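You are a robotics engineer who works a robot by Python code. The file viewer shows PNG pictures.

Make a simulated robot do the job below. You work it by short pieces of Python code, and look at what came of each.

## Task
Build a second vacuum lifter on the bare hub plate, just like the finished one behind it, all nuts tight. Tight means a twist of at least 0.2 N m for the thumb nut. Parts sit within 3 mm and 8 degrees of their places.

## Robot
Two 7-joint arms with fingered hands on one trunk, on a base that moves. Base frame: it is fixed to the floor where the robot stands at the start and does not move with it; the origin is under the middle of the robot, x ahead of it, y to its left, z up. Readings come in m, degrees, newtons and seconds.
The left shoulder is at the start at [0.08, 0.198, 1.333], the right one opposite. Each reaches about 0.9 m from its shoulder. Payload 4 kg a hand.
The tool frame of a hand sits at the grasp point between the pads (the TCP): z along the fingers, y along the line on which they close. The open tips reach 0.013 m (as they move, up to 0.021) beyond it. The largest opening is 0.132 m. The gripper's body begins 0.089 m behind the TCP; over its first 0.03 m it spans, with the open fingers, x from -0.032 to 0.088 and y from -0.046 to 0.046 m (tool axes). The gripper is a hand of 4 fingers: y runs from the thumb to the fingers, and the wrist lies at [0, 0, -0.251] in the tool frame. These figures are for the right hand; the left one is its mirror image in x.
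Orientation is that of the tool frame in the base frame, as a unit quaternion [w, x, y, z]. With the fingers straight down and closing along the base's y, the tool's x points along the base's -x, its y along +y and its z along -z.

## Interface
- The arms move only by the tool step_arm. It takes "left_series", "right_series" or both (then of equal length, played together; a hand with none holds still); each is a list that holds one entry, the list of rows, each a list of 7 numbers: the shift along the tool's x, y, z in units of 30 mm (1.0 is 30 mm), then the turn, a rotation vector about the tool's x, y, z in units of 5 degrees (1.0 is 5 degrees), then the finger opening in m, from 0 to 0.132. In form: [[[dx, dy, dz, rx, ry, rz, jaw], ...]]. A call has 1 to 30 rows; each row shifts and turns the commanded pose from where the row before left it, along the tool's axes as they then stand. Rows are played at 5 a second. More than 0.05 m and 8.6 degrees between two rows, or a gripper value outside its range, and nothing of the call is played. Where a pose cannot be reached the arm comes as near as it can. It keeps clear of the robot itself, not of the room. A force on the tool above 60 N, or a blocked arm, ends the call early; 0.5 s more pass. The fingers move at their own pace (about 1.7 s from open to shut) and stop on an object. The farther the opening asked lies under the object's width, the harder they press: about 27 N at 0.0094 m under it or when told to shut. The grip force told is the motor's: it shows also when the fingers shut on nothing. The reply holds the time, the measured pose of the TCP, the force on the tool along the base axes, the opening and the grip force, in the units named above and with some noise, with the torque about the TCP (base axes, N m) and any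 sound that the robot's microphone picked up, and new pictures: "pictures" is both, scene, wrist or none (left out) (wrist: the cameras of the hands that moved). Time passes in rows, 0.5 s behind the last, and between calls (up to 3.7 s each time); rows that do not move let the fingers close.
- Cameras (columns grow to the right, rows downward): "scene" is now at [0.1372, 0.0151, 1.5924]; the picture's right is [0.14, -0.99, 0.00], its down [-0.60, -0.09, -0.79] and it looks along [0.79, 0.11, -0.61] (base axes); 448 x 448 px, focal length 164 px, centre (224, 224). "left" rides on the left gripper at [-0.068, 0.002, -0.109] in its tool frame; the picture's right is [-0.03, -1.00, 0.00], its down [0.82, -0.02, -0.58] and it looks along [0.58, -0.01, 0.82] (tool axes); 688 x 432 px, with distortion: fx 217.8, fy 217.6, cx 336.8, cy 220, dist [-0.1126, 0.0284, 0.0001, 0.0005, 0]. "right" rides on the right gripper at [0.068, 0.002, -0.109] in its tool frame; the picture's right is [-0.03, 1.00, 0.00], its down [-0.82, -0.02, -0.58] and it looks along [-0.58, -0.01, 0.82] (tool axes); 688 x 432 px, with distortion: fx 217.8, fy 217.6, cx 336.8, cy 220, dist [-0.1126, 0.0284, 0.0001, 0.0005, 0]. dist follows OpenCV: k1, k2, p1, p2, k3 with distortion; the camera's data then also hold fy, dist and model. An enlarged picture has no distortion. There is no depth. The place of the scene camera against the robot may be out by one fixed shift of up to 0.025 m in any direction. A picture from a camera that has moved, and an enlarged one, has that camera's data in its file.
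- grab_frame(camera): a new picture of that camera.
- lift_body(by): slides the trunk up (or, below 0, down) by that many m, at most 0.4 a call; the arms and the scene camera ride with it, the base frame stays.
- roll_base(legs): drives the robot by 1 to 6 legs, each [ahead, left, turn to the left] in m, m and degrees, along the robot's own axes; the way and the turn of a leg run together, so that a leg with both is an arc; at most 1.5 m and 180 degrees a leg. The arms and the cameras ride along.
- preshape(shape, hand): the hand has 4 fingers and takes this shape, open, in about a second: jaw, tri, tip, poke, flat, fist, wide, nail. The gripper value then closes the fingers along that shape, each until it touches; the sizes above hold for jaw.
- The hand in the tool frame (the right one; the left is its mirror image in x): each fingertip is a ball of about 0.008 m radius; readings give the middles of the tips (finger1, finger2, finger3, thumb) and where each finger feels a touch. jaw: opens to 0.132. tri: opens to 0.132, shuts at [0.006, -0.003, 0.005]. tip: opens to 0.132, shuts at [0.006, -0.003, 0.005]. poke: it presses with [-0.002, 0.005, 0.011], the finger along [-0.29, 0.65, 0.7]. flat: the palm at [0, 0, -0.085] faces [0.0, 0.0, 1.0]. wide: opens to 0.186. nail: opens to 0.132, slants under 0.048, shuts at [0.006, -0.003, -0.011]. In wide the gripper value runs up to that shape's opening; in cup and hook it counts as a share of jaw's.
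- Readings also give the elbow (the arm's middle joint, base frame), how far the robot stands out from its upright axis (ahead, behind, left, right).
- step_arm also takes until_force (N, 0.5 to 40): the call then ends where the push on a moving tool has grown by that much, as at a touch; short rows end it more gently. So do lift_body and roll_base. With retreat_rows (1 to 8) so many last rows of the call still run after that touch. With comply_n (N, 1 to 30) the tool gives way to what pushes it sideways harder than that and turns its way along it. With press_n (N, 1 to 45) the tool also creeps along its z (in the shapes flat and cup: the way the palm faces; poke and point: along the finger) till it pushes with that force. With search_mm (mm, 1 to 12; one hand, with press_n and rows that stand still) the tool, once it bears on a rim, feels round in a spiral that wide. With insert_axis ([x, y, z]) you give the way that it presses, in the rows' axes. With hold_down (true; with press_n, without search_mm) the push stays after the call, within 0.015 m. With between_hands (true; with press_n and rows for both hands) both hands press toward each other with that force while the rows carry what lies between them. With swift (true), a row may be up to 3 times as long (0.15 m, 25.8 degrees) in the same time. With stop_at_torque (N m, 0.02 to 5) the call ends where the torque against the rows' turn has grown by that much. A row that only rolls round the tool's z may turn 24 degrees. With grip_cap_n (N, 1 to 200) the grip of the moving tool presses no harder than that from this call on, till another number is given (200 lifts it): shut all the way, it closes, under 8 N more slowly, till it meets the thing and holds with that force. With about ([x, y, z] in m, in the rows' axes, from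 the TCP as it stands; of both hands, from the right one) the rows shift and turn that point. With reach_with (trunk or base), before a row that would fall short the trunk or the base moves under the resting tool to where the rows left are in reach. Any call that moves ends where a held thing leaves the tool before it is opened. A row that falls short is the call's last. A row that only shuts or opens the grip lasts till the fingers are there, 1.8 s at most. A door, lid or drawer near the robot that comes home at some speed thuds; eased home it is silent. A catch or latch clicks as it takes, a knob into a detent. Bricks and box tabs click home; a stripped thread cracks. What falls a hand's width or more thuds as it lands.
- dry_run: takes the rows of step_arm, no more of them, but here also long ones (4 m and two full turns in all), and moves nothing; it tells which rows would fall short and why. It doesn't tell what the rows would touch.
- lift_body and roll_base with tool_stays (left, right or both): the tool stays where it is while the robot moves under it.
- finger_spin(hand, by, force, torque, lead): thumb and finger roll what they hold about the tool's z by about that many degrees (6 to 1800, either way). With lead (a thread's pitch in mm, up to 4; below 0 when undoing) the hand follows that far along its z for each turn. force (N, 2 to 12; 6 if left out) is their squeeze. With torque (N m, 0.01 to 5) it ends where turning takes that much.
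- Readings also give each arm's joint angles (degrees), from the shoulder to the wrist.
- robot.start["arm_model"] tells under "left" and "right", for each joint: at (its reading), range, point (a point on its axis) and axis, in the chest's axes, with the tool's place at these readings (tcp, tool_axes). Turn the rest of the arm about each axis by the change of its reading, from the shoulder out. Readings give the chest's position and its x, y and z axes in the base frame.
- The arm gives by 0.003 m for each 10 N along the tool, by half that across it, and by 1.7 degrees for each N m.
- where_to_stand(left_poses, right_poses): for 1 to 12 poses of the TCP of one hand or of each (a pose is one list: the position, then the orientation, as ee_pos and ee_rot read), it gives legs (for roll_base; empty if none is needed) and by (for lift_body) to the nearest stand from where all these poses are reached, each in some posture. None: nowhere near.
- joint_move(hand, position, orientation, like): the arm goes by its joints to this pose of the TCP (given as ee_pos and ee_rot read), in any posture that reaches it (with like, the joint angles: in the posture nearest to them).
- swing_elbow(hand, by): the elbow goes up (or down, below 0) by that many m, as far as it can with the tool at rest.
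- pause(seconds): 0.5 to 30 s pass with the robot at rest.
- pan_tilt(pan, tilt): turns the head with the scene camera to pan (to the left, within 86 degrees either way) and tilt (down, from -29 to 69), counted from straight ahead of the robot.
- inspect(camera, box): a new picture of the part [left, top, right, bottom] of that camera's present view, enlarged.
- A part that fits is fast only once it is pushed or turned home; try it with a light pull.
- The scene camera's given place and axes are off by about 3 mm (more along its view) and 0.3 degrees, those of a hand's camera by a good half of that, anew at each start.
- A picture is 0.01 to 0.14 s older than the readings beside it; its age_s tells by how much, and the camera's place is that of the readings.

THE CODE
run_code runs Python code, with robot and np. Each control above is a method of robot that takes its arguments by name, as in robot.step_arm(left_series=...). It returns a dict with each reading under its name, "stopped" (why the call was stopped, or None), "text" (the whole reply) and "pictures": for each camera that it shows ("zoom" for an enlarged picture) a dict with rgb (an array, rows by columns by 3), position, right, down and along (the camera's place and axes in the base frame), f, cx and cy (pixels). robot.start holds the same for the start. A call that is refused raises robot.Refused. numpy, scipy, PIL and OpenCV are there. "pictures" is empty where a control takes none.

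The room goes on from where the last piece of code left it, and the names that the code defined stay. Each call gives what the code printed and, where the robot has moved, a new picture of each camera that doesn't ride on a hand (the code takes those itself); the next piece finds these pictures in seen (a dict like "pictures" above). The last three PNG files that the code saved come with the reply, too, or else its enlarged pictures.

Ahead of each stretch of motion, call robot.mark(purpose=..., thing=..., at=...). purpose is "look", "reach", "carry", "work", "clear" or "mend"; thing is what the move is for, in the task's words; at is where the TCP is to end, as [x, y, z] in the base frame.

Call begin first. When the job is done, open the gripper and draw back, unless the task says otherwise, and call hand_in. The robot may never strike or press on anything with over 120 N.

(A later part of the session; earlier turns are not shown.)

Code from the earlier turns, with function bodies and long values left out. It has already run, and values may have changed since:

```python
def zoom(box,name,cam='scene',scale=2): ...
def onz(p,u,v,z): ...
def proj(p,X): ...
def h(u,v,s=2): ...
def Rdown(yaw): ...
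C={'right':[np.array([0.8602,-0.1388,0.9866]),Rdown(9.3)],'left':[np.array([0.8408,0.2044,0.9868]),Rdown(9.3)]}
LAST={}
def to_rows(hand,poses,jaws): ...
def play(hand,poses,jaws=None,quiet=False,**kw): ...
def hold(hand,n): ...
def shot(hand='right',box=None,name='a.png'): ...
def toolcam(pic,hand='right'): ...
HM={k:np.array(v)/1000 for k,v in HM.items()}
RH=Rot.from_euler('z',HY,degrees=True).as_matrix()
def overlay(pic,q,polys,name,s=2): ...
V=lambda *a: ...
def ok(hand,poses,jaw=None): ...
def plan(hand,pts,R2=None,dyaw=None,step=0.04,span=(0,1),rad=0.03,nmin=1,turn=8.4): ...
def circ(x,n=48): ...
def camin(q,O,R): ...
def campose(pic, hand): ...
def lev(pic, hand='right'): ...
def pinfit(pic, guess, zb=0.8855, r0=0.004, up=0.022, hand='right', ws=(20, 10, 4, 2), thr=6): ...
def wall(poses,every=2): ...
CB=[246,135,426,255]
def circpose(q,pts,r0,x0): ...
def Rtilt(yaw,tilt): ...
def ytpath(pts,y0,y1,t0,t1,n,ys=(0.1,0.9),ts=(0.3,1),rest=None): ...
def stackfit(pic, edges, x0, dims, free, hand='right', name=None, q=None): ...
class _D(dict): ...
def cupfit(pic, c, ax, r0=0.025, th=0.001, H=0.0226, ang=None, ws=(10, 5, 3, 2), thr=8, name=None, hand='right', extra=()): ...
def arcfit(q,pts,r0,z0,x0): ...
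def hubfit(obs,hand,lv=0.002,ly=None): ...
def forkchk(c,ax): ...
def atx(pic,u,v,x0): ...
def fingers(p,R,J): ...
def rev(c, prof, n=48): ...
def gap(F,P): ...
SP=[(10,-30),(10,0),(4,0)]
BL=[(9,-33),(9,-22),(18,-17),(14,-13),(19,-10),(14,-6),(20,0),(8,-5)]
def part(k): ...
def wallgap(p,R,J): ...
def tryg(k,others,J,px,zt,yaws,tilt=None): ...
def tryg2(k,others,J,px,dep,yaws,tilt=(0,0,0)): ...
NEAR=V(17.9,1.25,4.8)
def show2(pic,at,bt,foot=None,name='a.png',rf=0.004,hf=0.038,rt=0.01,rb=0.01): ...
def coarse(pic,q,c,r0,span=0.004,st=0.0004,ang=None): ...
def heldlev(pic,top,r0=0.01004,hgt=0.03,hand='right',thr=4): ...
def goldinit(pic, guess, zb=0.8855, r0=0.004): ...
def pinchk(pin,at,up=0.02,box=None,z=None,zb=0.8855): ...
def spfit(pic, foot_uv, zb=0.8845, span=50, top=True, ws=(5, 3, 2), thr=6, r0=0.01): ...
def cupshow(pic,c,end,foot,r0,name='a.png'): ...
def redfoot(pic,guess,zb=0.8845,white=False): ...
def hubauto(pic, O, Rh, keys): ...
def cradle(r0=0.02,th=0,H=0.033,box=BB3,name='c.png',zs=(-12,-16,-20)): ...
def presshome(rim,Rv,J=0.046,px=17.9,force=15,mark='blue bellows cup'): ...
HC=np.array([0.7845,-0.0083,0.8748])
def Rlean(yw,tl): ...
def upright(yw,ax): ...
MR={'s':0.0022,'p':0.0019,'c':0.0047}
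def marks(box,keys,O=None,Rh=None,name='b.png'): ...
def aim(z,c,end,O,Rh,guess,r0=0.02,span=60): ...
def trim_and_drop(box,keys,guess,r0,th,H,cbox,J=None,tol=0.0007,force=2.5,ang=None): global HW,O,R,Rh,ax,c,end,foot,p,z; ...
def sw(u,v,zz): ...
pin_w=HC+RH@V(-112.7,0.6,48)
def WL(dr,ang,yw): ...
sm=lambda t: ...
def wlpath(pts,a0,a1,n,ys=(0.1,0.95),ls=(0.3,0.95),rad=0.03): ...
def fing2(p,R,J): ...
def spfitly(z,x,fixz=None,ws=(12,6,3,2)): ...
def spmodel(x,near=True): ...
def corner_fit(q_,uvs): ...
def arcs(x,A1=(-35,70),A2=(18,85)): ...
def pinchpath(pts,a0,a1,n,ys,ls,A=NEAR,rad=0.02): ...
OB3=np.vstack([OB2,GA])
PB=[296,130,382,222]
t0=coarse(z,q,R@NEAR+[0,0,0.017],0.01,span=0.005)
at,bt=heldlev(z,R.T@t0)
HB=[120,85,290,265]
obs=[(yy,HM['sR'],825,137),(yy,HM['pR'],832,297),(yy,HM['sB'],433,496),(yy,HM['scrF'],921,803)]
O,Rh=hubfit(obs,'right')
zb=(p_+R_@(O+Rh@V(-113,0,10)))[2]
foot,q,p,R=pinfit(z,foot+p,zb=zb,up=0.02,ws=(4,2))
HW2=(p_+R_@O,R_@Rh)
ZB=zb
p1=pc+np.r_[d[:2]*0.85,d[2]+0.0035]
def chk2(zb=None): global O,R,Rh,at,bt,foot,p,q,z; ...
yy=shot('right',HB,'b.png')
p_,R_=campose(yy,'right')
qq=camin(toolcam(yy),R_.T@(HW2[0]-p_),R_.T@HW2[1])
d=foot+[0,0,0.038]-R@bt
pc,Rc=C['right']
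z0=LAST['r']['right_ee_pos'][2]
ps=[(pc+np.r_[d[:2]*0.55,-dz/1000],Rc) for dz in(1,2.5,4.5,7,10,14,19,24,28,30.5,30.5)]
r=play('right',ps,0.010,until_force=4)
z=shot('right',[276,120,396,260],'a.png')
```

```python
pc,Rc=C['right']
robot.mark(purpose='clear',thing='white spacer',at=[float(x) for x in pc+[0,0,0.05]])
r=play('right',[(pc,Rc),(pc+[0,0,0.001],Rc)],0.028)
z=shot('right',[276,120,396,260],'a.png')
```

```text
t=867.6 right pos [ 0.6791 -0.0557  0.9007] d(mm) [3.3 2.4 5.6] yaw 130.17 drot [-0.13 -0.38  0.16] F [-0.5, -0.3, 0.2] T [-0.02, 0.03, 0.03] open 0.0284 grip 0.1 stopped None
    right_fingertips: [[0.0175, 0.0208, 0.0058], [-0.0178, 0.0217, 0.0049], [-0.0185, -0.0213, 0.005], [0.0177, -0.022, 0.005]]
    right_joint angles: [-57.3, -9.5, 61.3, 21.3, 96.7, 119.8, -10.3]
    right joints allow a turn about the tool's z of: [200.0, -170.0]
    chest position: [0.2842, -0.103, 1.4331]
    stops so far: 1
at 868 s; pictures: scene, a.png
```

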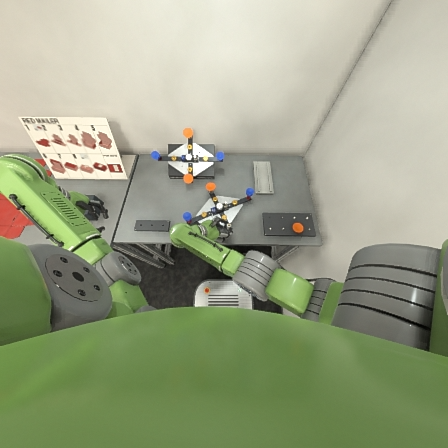

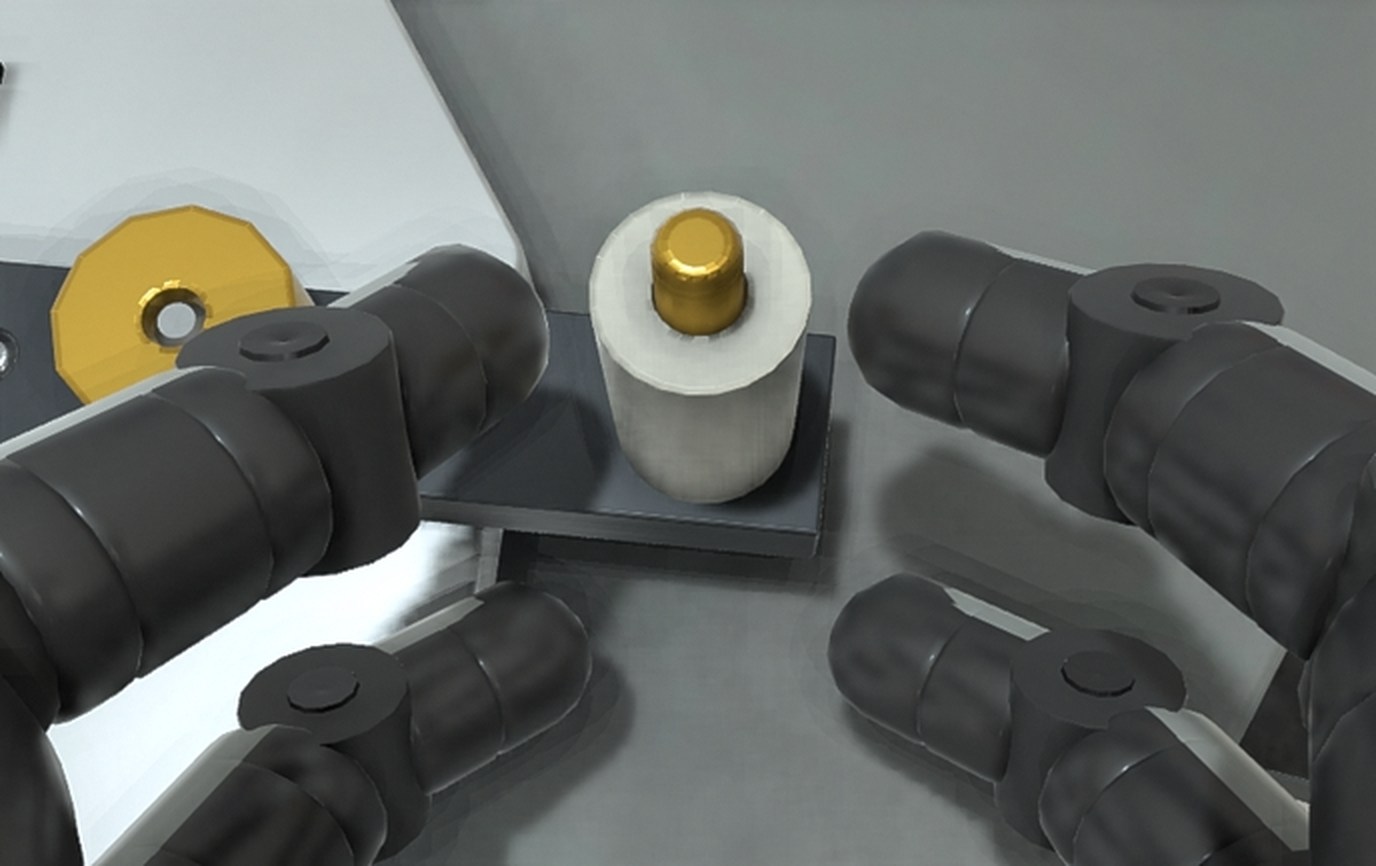

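```python
pc,Rc=C['right']; RO=Rdown(-60)
pg=np.array([0.7384,-0.3971,0.9003]); pgc=pg-V(2.5,3.5,7.5)
bk=np.array([np.cos(np.radians(130)),np.sin(np.radians(130)),0])
ps=[(pc+a*bk+[0,0,b],Rc) for a,b in[(0.001,0.005),(0.003,0.02),(0.005,0.042)]]
C0=[pc.copy(),Rc.copy()]; C['right']=[ps[-1][0],Rc]
ps+=pinchpath([pc+[0.004,-0.005,0.088],pgc+[-0.005,0.03,0.085],pgc+[0,0,0.030]],(130,48,130),(130,0,-60),24,ys=(0,1),ls=(0,0.9),A=np.zeros(3),rad=0.03)
ps+=[(pgc+[0,0,dz],RO) for dz in(0.016,0.007,0.003)]
C['right']=C0
rows=np.array(to_rows('right',ps,[0]*len(ps))); mx=np.linalg.norm(rows[:,3:6],axis=1).max()*5; print(len(ps),mx,np.linalg.norm(rows[:,:3],axis=1).max()*30)
SPF=rev(pin_w-[0,0,0.008],SP); RCU=rev(np.array([0.8753,-0.1483,0.948]),BL); OB4=np.vstack([OB3,SPF,RCU])
js=[0.028]*3+[0.055]*(len(ps)-3)
print([gap(fing2(p_+V(3,2.4,5.6),R_,j_)[0],OB4) for (p_,R_),j_ in zip(ps[:14],js)])
print([wallgap(p_,R_,0.055) for p_,R_ in ps[-12:]])
print(ok('right',ps)); wall(ps)
```

```text
30 9.31237532668015 22.090722034374537
[3.8, 11.8, 22.1, 30.9, 33.5, 38.8, 41.4, 41.9, 44.8, 51.2, 57.6, 64.6, 74.5, 87.5]
[np.float64(153.0), np.float64(131.7), np.float64(112.0), np.float64(93.9), np.float64(78.9), np.float64(69.3), np.float64(64.1), np.float64(61.4), np.float64(58.4), np.float64(58.4), np.float64(58.4), np.float64(58.4)]
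True
joints to wall [np.float64(0.251), np.float64(0.24), np.float64(0.233), np.float64(0.214), np.float64(0.203), np.float64(0.203), np.float64(0.216), np.float64(0.239), np.float64(0.266), np.float64(0.237), np.float64(0.188), np.float64(0.146), np.float64(0.122), np.float64(0.113), np.float64(0.113), np.float64(0.113)] last [[ 0.394 -0.285  1.533]
 [ 0.394 -0.285  1.433]
 [ 0.335 -0.266  1.277]
 [ 0.445 -0.302  1.15 ]
 [ 0.541 -0.335  1.125]
 [ 0.736 -0.401  1.147]
 [ 0.736 -0.401  1.077]] [ 28. -22.  52.  66. 140. 119.  91.]
at 868 s; pictures: scene
```

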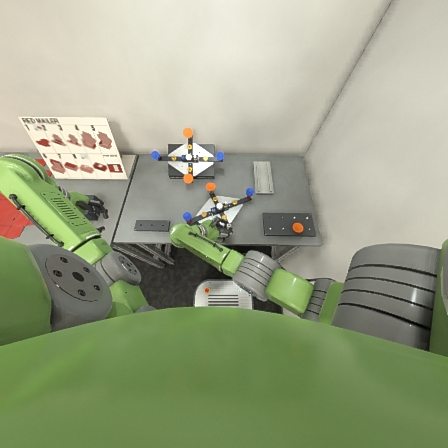

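```python
YO=-38; RO=Rdown(YO)
pg=np.array([0.7393,-0.3966,0.897])-RO@V(0,1,3.3); pgc=pg-V(2.5,3.5,7.5)
ps=ps[:3]; C0=[pc.copy(),Rc.copy()]; C['right']=[ps[-1][0],Rc]
ps+=pinchpath([pc+[0.004,-0.005,0.080],pgc+[-0.005,0.03,0.080],pgc+[0,0,0.030]],(130,48,130),(130,0,YO),24,ys=(0,1),ls=(0,0.9),A=np.zeros(3),rad=0.03)
ps+=[(pgc+[0,0,dz],RO) for dz in(0.016,0.007,0.003)]
C['right']=C0
rows=np.array(to_rows('right',ps,[0]*len(ps))); mx=np.linalg.norm(rows[:,3:6],axis=1).max()*5; wg=min(wallgap(p_,R_,0.055) for p_,R_ in ps); print(mx,wg)
if mx<8.58 and wg>35 and ok('right',ps):
    robot.mark(purpose='reach',thing='orange flat cup',at=[float(x) for x in pg])
    r=play('right',ps,js)
    z=shot('right',CB,'a.png'); q,p,R=lev(z)
    c0=coarse(z,q,np.array([0.7393,-0.3966,0.897])-p,0.025,span=0.005,st=0.0006)
    c,ax,end=cupfit(z,R.T@c0,R.T@np.array([0,0,-1.]),name='a.png')
    s=zoom([195,195,265,250],'b.png','scene')
```

```text
8.378589788279166 50.2
t=874.9 right pos [ 0.7389 -0.4003  0.9017] d(mm) [2.7 0.6 5.9] yaw -38.17 drot [-0.12 -0.69 -0.17] F [-1.0, -0.2, -0.4] T [0.01, 0.01, -0.02] open 0.0553 grip 0.1 stopped None
    right_fingertips: [[0.0182, 0.0352, 0.0051], [-0.0177, 0.0352, 0.0045], [-0.0187, -0.0362, 0.0052], [0.0178, -0.0354, 0.0047]]
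    right_joint angles: [27.4, -20.3, 48.3, 72.8, 136.5, 124.6, 66.6]
    right joints allow a turn about the tool's z of: [110.0, -250.0]
    chest position: [0.2847, -0.1044, 1.423]
    stops so far: 1
rim [1.32 1.48 5.14] lean [ 0.57 -0.17] stem end [ 1.55  1.41 27.74] median px 0.23 180
at 875 s; pictures: scene, a.png, b.png
```

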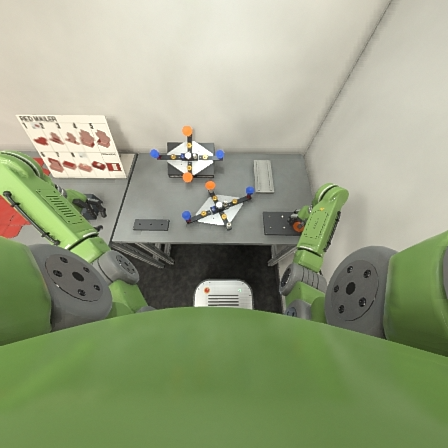

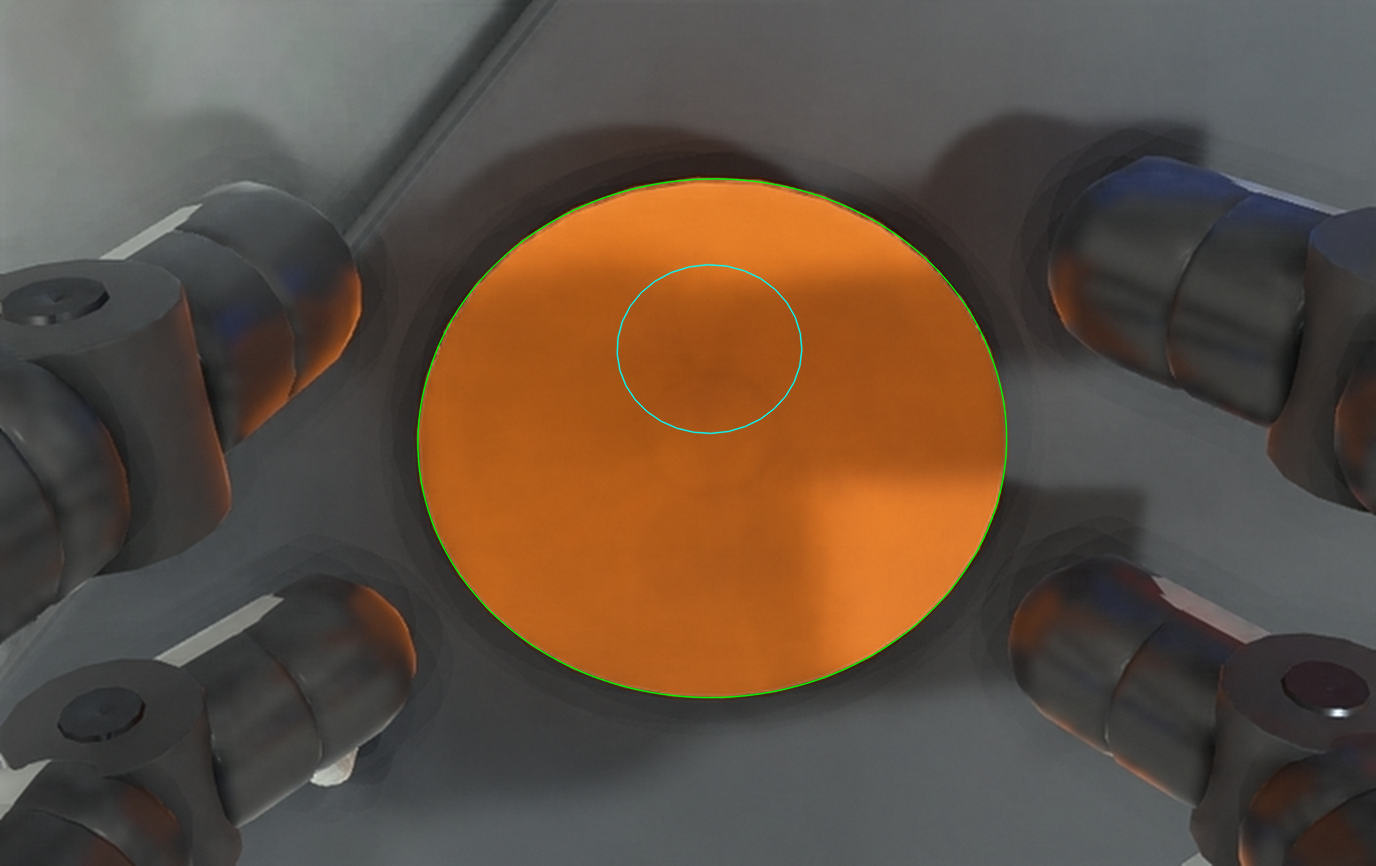

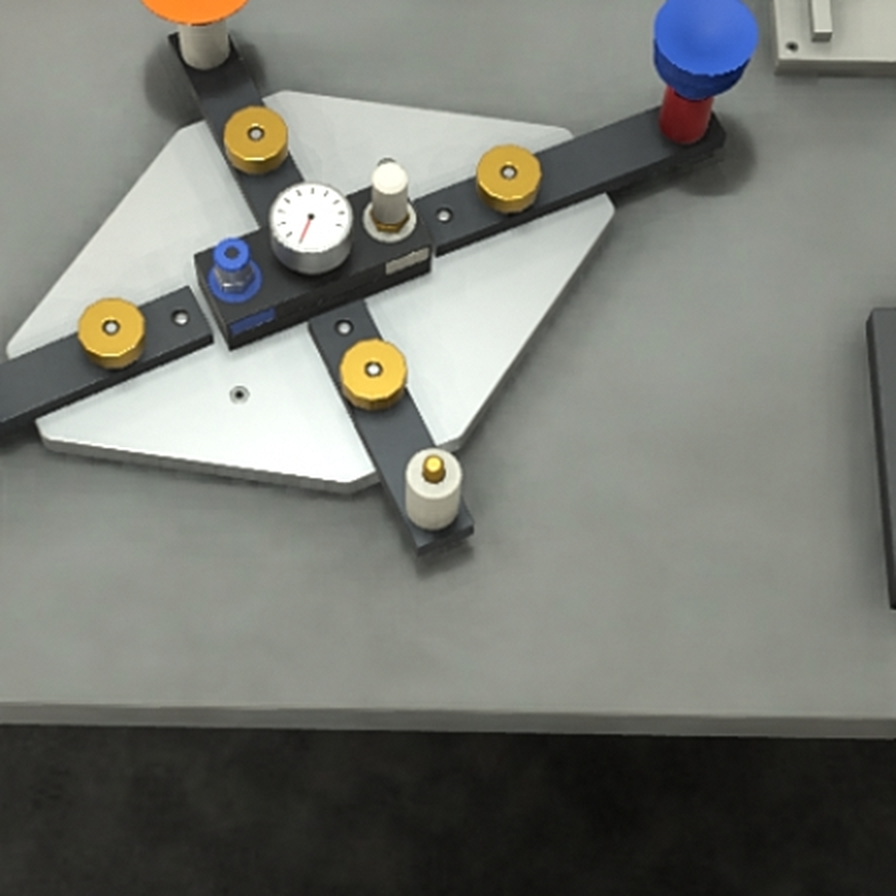

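```python
pc,Rc=C['right']; p1=pc+Rc@V(1.0,0.3,1.5)
r=play('right',[(p1,Rc)]*2,0.044,grip_cap_n=4)
z=shot('right',CB,'a.png'); c,ax,end=cupfit(z,c-V(1,0.3,1.5),ax,name='a.png')
```

```text
t=875.8 right pos [ 0.7392 -0.3983  0.9019] d(mm) [3.6 1.7 7.6] yaw -38.28 drot [ 0.03 -0.62 -0.28] F [0.3, -0.2, -0.6] T [0.0, 0.02, -0.03] open 0.0417 grip 0.1 stopped None
    right_fingertips: [[0.0189, 0.0269, 0.0057], [-0.0178, 0.0277, 0.0043], [-0.019, -0.0292, 0.0056], [0.018, -0.0274, 0.0041]]
    right_joint angles: [27.2, -20.4, 48.1, 72.9, 136.6, 124.4, 66.9]
    right joints allow a turn about the tool's z of: [110.0, -250.0]
    chest position: [0.2847, -0.1044, 1.423]
    stops so far: 1
rim [0.05 0.71 5.42] lean [ 0.44 -0.16] stem end [ 0.22  0.64 28.02] median px 0.23 180
at 876 s; pictures: scene, a.png
```

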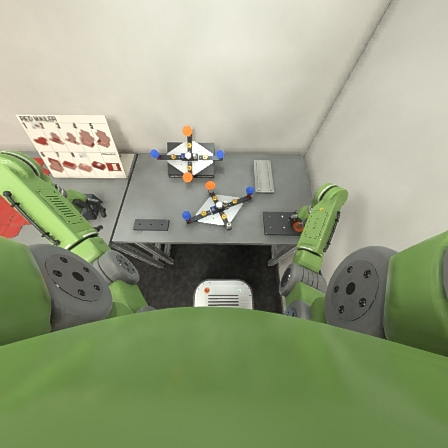

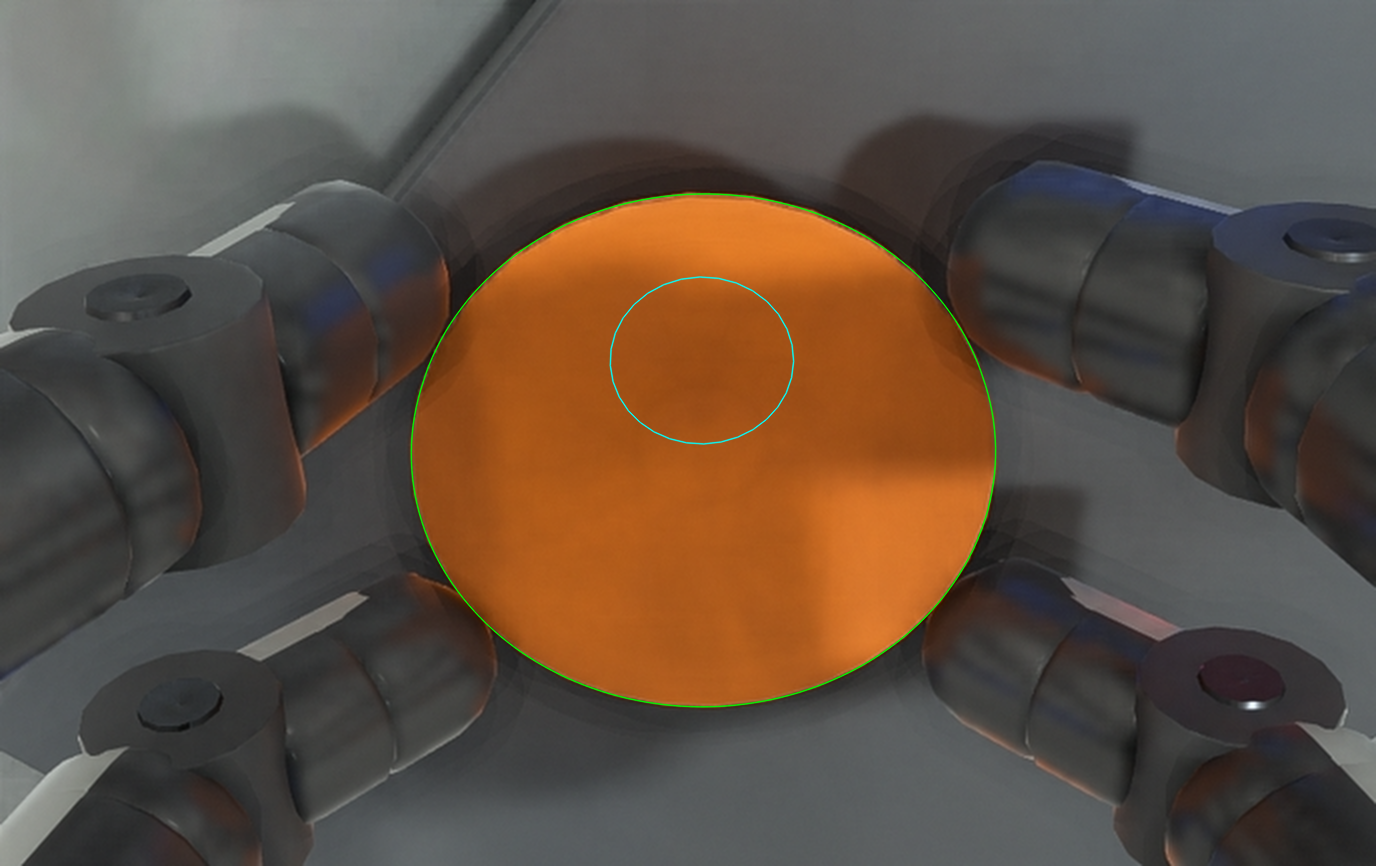

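```python
pc,Rc=C['right']; p1=pc+Rc@V(0,0,1.9)
r=play('right',[(p1,Rc)]*2,0.044)
z=shot('right',CB,'a.png'); c,ax,end=cupfit(z,c-V(0,0,1.5),ax,name='a.png')
```

```text
t=876.6 right pos [ 0.7383 -0.398   0.8998] d(mm) [2.7 2.  7.4] yaw -38.17 drot [ 0.03 -0.62 -0.17] F [-1.1, -0.2, 1.5] T [-0.01, -0.01, 0.0] open 0.0449 grip 0.1 stopped None
    right_fingertips: [[0.0178, 0.0285, 0.0044], [-0.0177, 0.0296, 0.004], [-0.0181, -0.0297, 0.0052], [0.0179, -0.0303, 0.0047]]
    right_joint angles: [27.2, -20.3, 47.8, 72.8, 136.9, 123.9, 67.1]
    right joints allow a turn about the tool's z of: [110.0, -250.0]
    chest position: [0.2847, -0.1044, 1.4229]
    stops so far: 1
rim [-0.17  0.71  3.65] lean [ 0.51 -0.2 ] stem end [ 0.04  0.63 26.25] median px 0.02 180
at 877 s; pictures: scene, a.png
```

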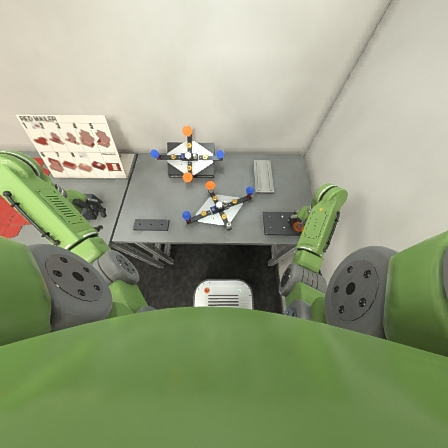

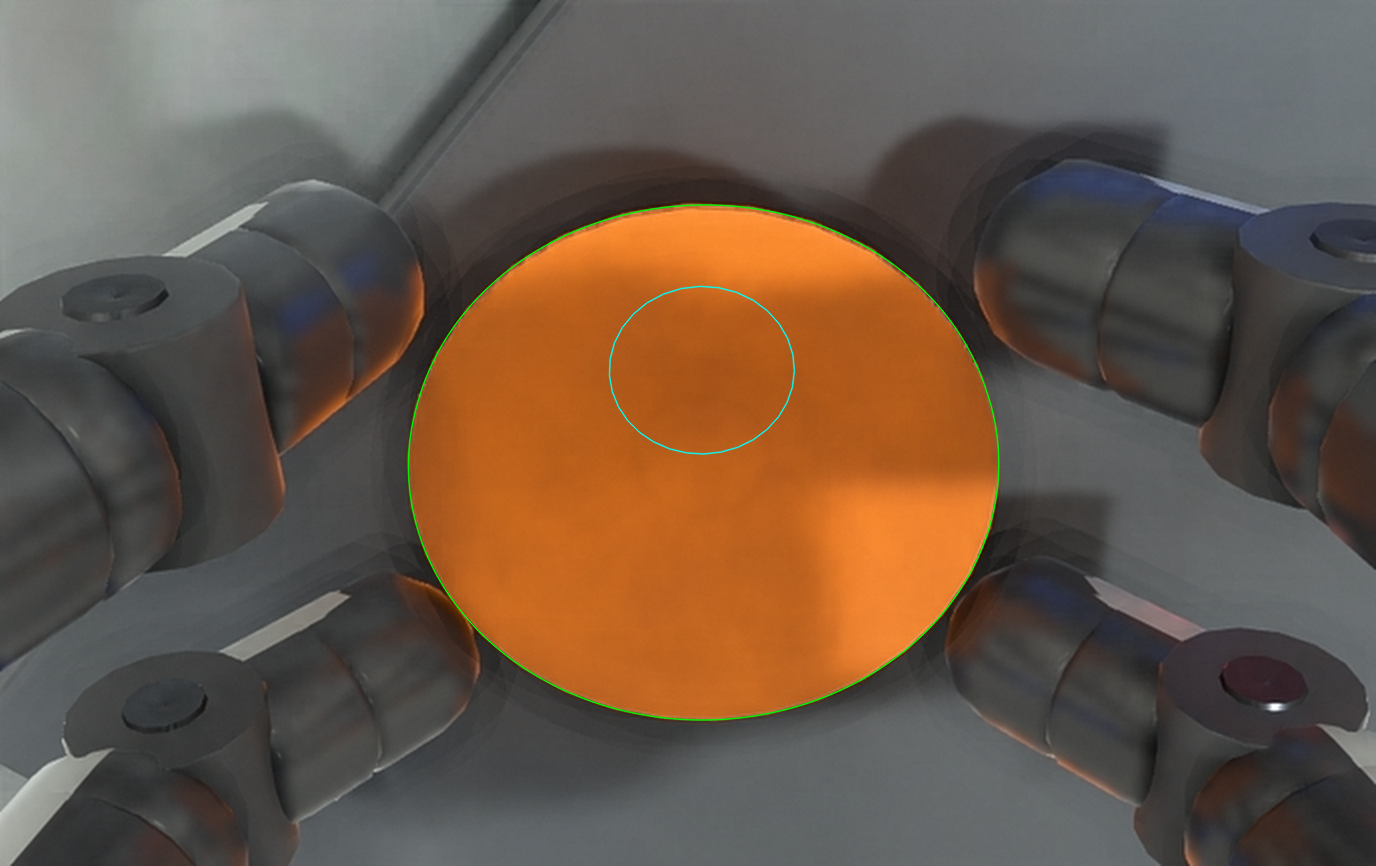

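```python
r=play('right',hold('right',3),[0.038,0.031,0.031],grip_cap_n=4)
z=shot('right',CB,'a.png'); c,ax,end=cupfit(z,c,ax,name='a.png')
```

```text
t=877.9 right pos [ 0.7384 -0.398   0.8999] d(mm) [2.8 2.  7.5] yaw -38.28 drot [ 0.03 -0.62 -0.28] F [-1.3, 0.0, -0.2] T [0.01, 0.01, -0.01] open 0.0368 grip 3.9 stopped None
    right_mean force: [-0.38, -0.2, 0.28]
    right_fingertips: [[0.0177, 0.0232, 0.0043], [-0.0183, 0.0241, 0.005], [-0.0179, -0.0247, 0.0048], [0.0175, -0.0253, 0.0039]]
    right_touch: [[0.0144, 0.0194, 0.0012], [-0.0149, 0.0187, 0.0025], [-0.0146, -0.0201, 0.0023], [0.0146, -0.0196, 0.0014]]
    right_joint angles: [27.2, -20.3, 47.8, 72.8, 136.9, 123.9, 67.2]
    right joints allow a turn about the tool's z of: [110.0, -250.0]
    chest position: [0.2847, -0.1044, 1.4229]
    stops so far: 1
rim [-0.05  0.11  2.56] lean [ 1.16 -0.01] stem end [ 0.41  0.11 25.16] median px 0.22 150
at 878 s; pictures: scene, a.png
```

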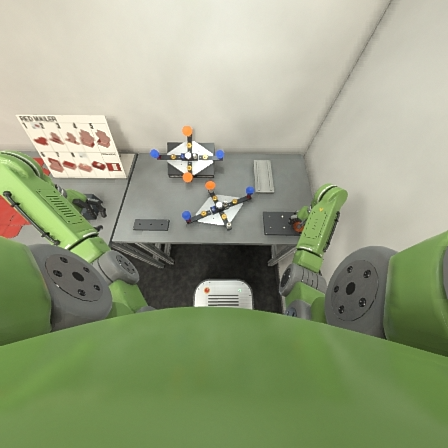

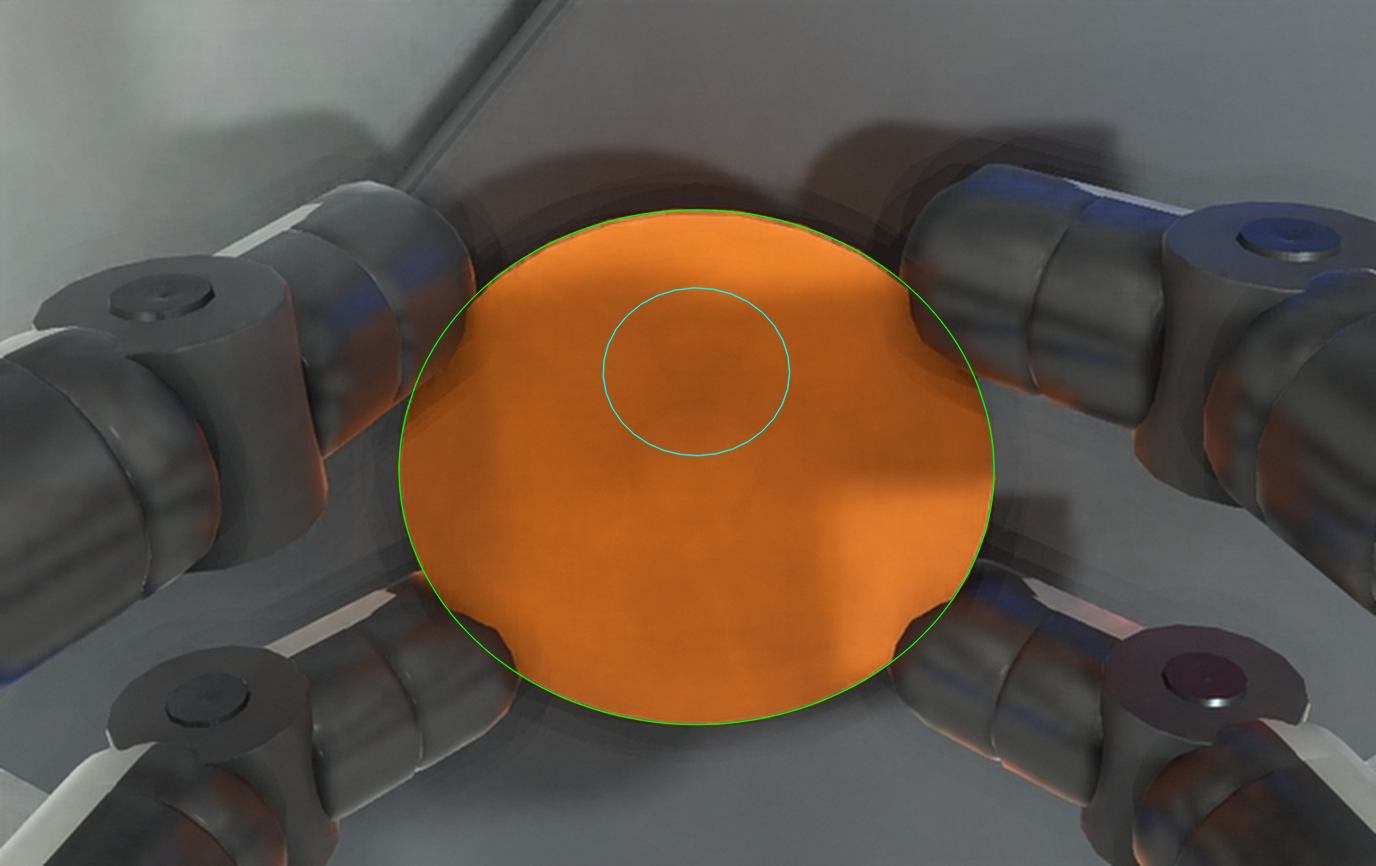

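```python
pc,Rc=C['right']; RS=upright(YO,ax)
pH=np.array([0.690,-0.0688,0.9228+0.009])-RS@end
robot.mark(purpose='carry',thing='orange flat cup to the front pin',at=[float(x) for x in pH-[0,0,0.017]])
pHc=pH-V(2.5,2,4.5)
ps0=[(pc+[0,0,dz],Rc) for dz in (0.002,0.006,0.012)]
C0=[pc.copy(),Rc.copy()]; C['right']=[ps0[-1][0],Rc]
ps=ps0+plan('right',[pc+[0,0,0.075],pHc+[0.004,-0.03,0.016],pHc],RS,step=0.028,rad=0.03)
C['right']=C0
print(len(ps),ok('right',ps))
r=play('right',ps+[ps[-1]],0.031)
z=shot('right',CB,'a.png'); c,ax,end=cupfit(z,c,ax,name='a.png')
y=shot('right',None,'b.png')
```

```text
19 True
t=882.6 right pos [ 0.6906 -0.0675  0.961 ] d(mm) [3.2 3.3 8.5] yaw -38.28 drot [-0.06 -0.27 -0.28] F [-0.7, 0.1, -0.2] T [-0.03, 0.02, -0.01] open 0.0363 grip 4.6 stopped None
    right_fingertips: [[0.0177, 0.0237, 0.0042], [-0.0183, 0.0241, 0.005], [-0.0179, -0.0247, 0.0048], [0.0175, -0.0253, 0.0039]]
    right_touch: [[0.0151, 0.0184, 0.0016], [-0.016, 0.0195, 0.0021], [-0.0152, -0.0199, 0.0011], [0.0149, -0.0202, 0.0012]]
    right_joint angles: [-27.9, -16.1, 45.7, 81.5, 122.1, 143.5, 108.4]
    right joints allow a turn about the tool's z of: [70.0, -300.0]
    chest position: [0.2848, -0.1041, 1.4252]
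    stops so far: 1
rim [-0.17  0.41  2.53] lean [ 0.58 -0.07] stem end [ 0.06  0.38 25.12] median px 0.23 148
at 883 s; pictures: scene, a.png, b.png
```

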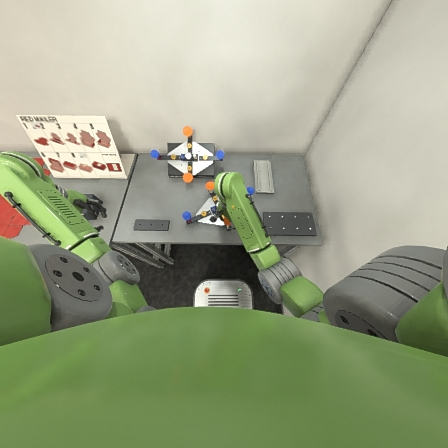

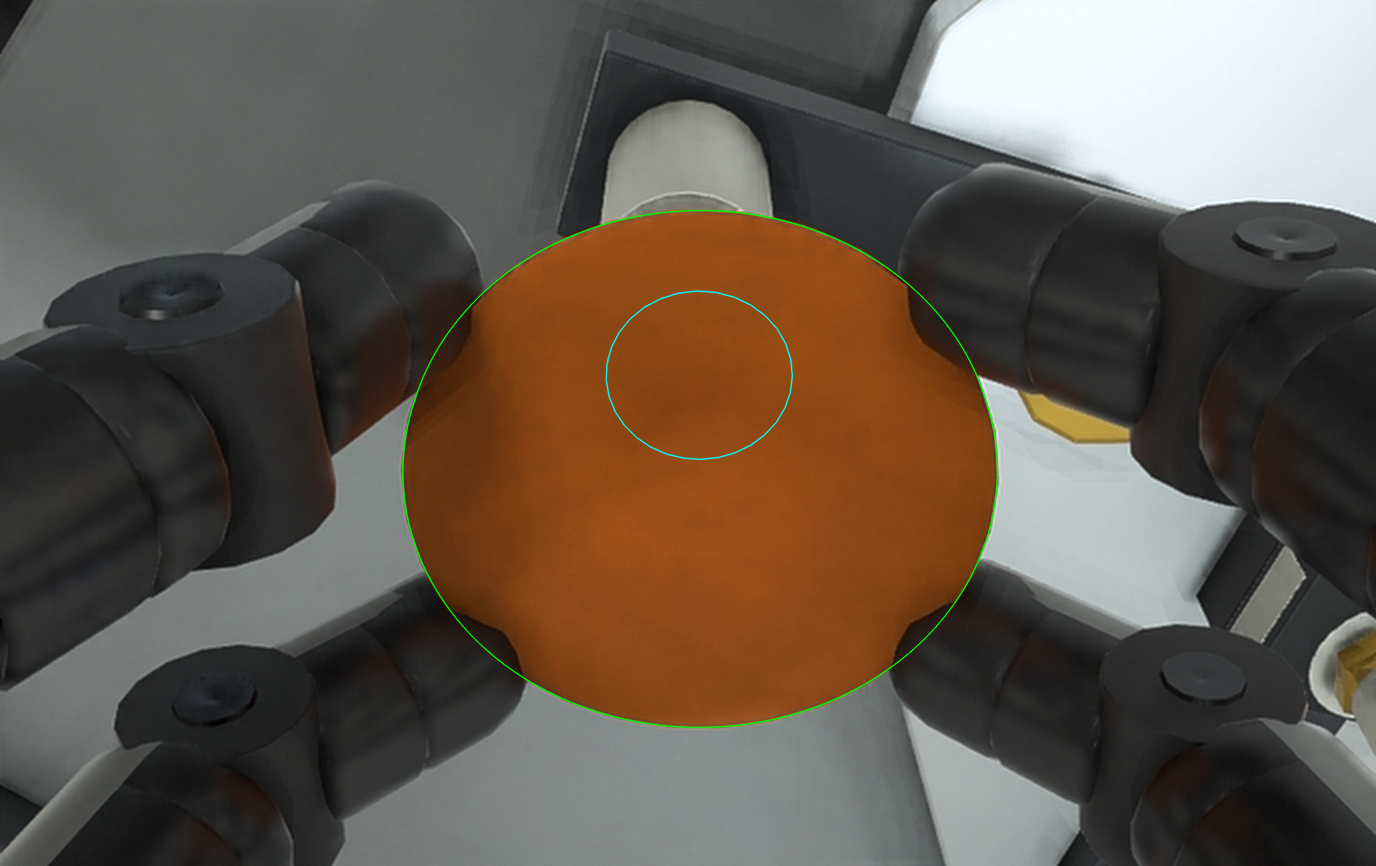

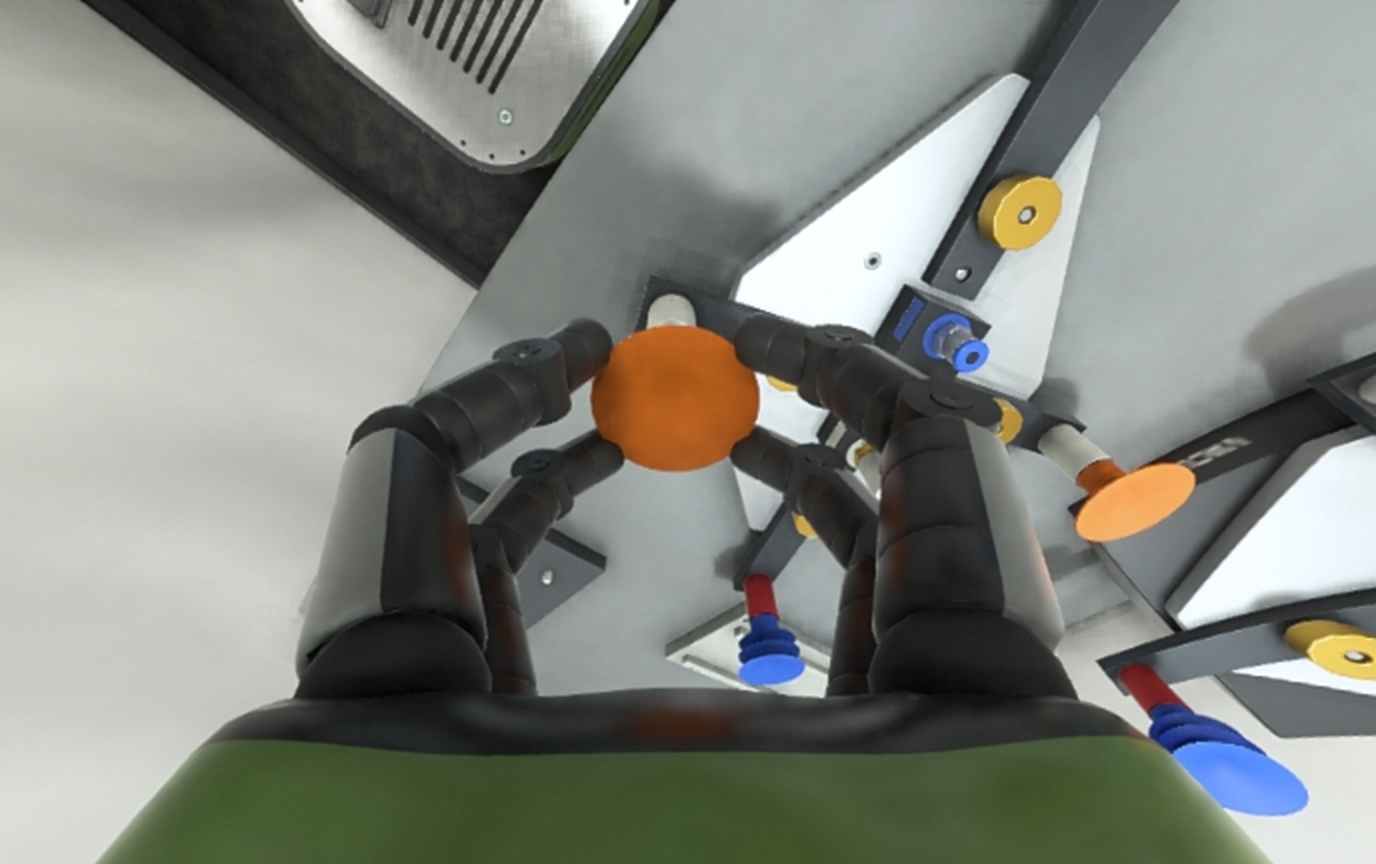

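```python
HB3=[395,70,545,175]
def aimF(show=True):
    global z,c,ax,end,O,Rh,foot,p,R,q,HW3
    z=shot('right',CB,'a.png'); c,ax,end=cupfit(z,c,ax,ws=(6,3,2))
    yy=shot('right',HB3,'b.png'); p,R=campose(yy,'right')
    obs=hubauto(yy,R.T@(HW3[0]-p),R.T@HW3[1],[('sL',MR['s']),('pL',MR['p']),('scrF',MR['c'])])
    zs=shot('right',[306,132,366,172],'c.png')
    O,Rh=hubfit(obs,'right')
    for it in range(2):
        g_=p+R@(O+Rh@V(-112.7,0.8,10)); foot,q,p,R=spfit(zs,redfoot(zs,g_,g_[2]),zb=g_[2],span=60,top=False)
        uv=proj(q,foot)[0]; O,Rh=hubfit(obs+[(zs,V(-112.7,0.8,10),*((uv+0.5)*2-0.5))],'right')
    g_=p+R@(O+Rh@V(-112.7,0.8,10)); foot,q,p,R=spfit(zs,redfoot(zs,g_,g_[2]),zb=g_[2],span=60,top=False)
    overlay(yy,camin(toolcam(yy),O,Rh),[([HM[k]],(255,0,0)) for k in ('sL','pL','scrF')],'b.png')
    overlay(zs,q,[(circ(np.r_[foot+[0,0,dz],0.01]),(0,255,0)) for dz in(0,0.03)],'c.png')
    HW3=(p+R@O,R@Rh); d=foot+[0,0,0.038]-R@end
    print('foot in hub',(Rh.T@(R.T@foot-O)*1000).round(2),'stem to pin top',(d*1000).round(2),'cup lean',np.degrees((R@ax)[:2]).round(2)); return d
HW3=(HC+V(0.5,1.5,0),RH); d=aimF()
```

```text
rim [-0.17  0.41  2.53] lean [ 0.58 -0.06] stem end [ 0.06  0.38 25.12] median px 0.23 149
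hub world [ 0.7846 -0.0081  0.8771] yaw,tilt [33.07  0.01 -0.  ] rms 0.32
foot world [ 0.6903 -0.069   0.8871]
hub world [ 0.7849 -0.0078  0.8769] yaw,tilt [33.33  0.01  0.01] rms 0.4
foot world [ 0.6903 -0.0691  0.8869]
hub world [ 0.7849 -0.0078  0.8769] yaw,tilt [33.32  0.01  0.01] rms 0.39
foot world [ 0.6903 -0.0691  0.8869]
foot in hub [-112.69    0.8    10.  ] stem to pin top [ -1.28  -0.48 -11.24] cup lean [ 0.69 -0.43]
at 883 s; pictures: a.png, b.png, c.png
```

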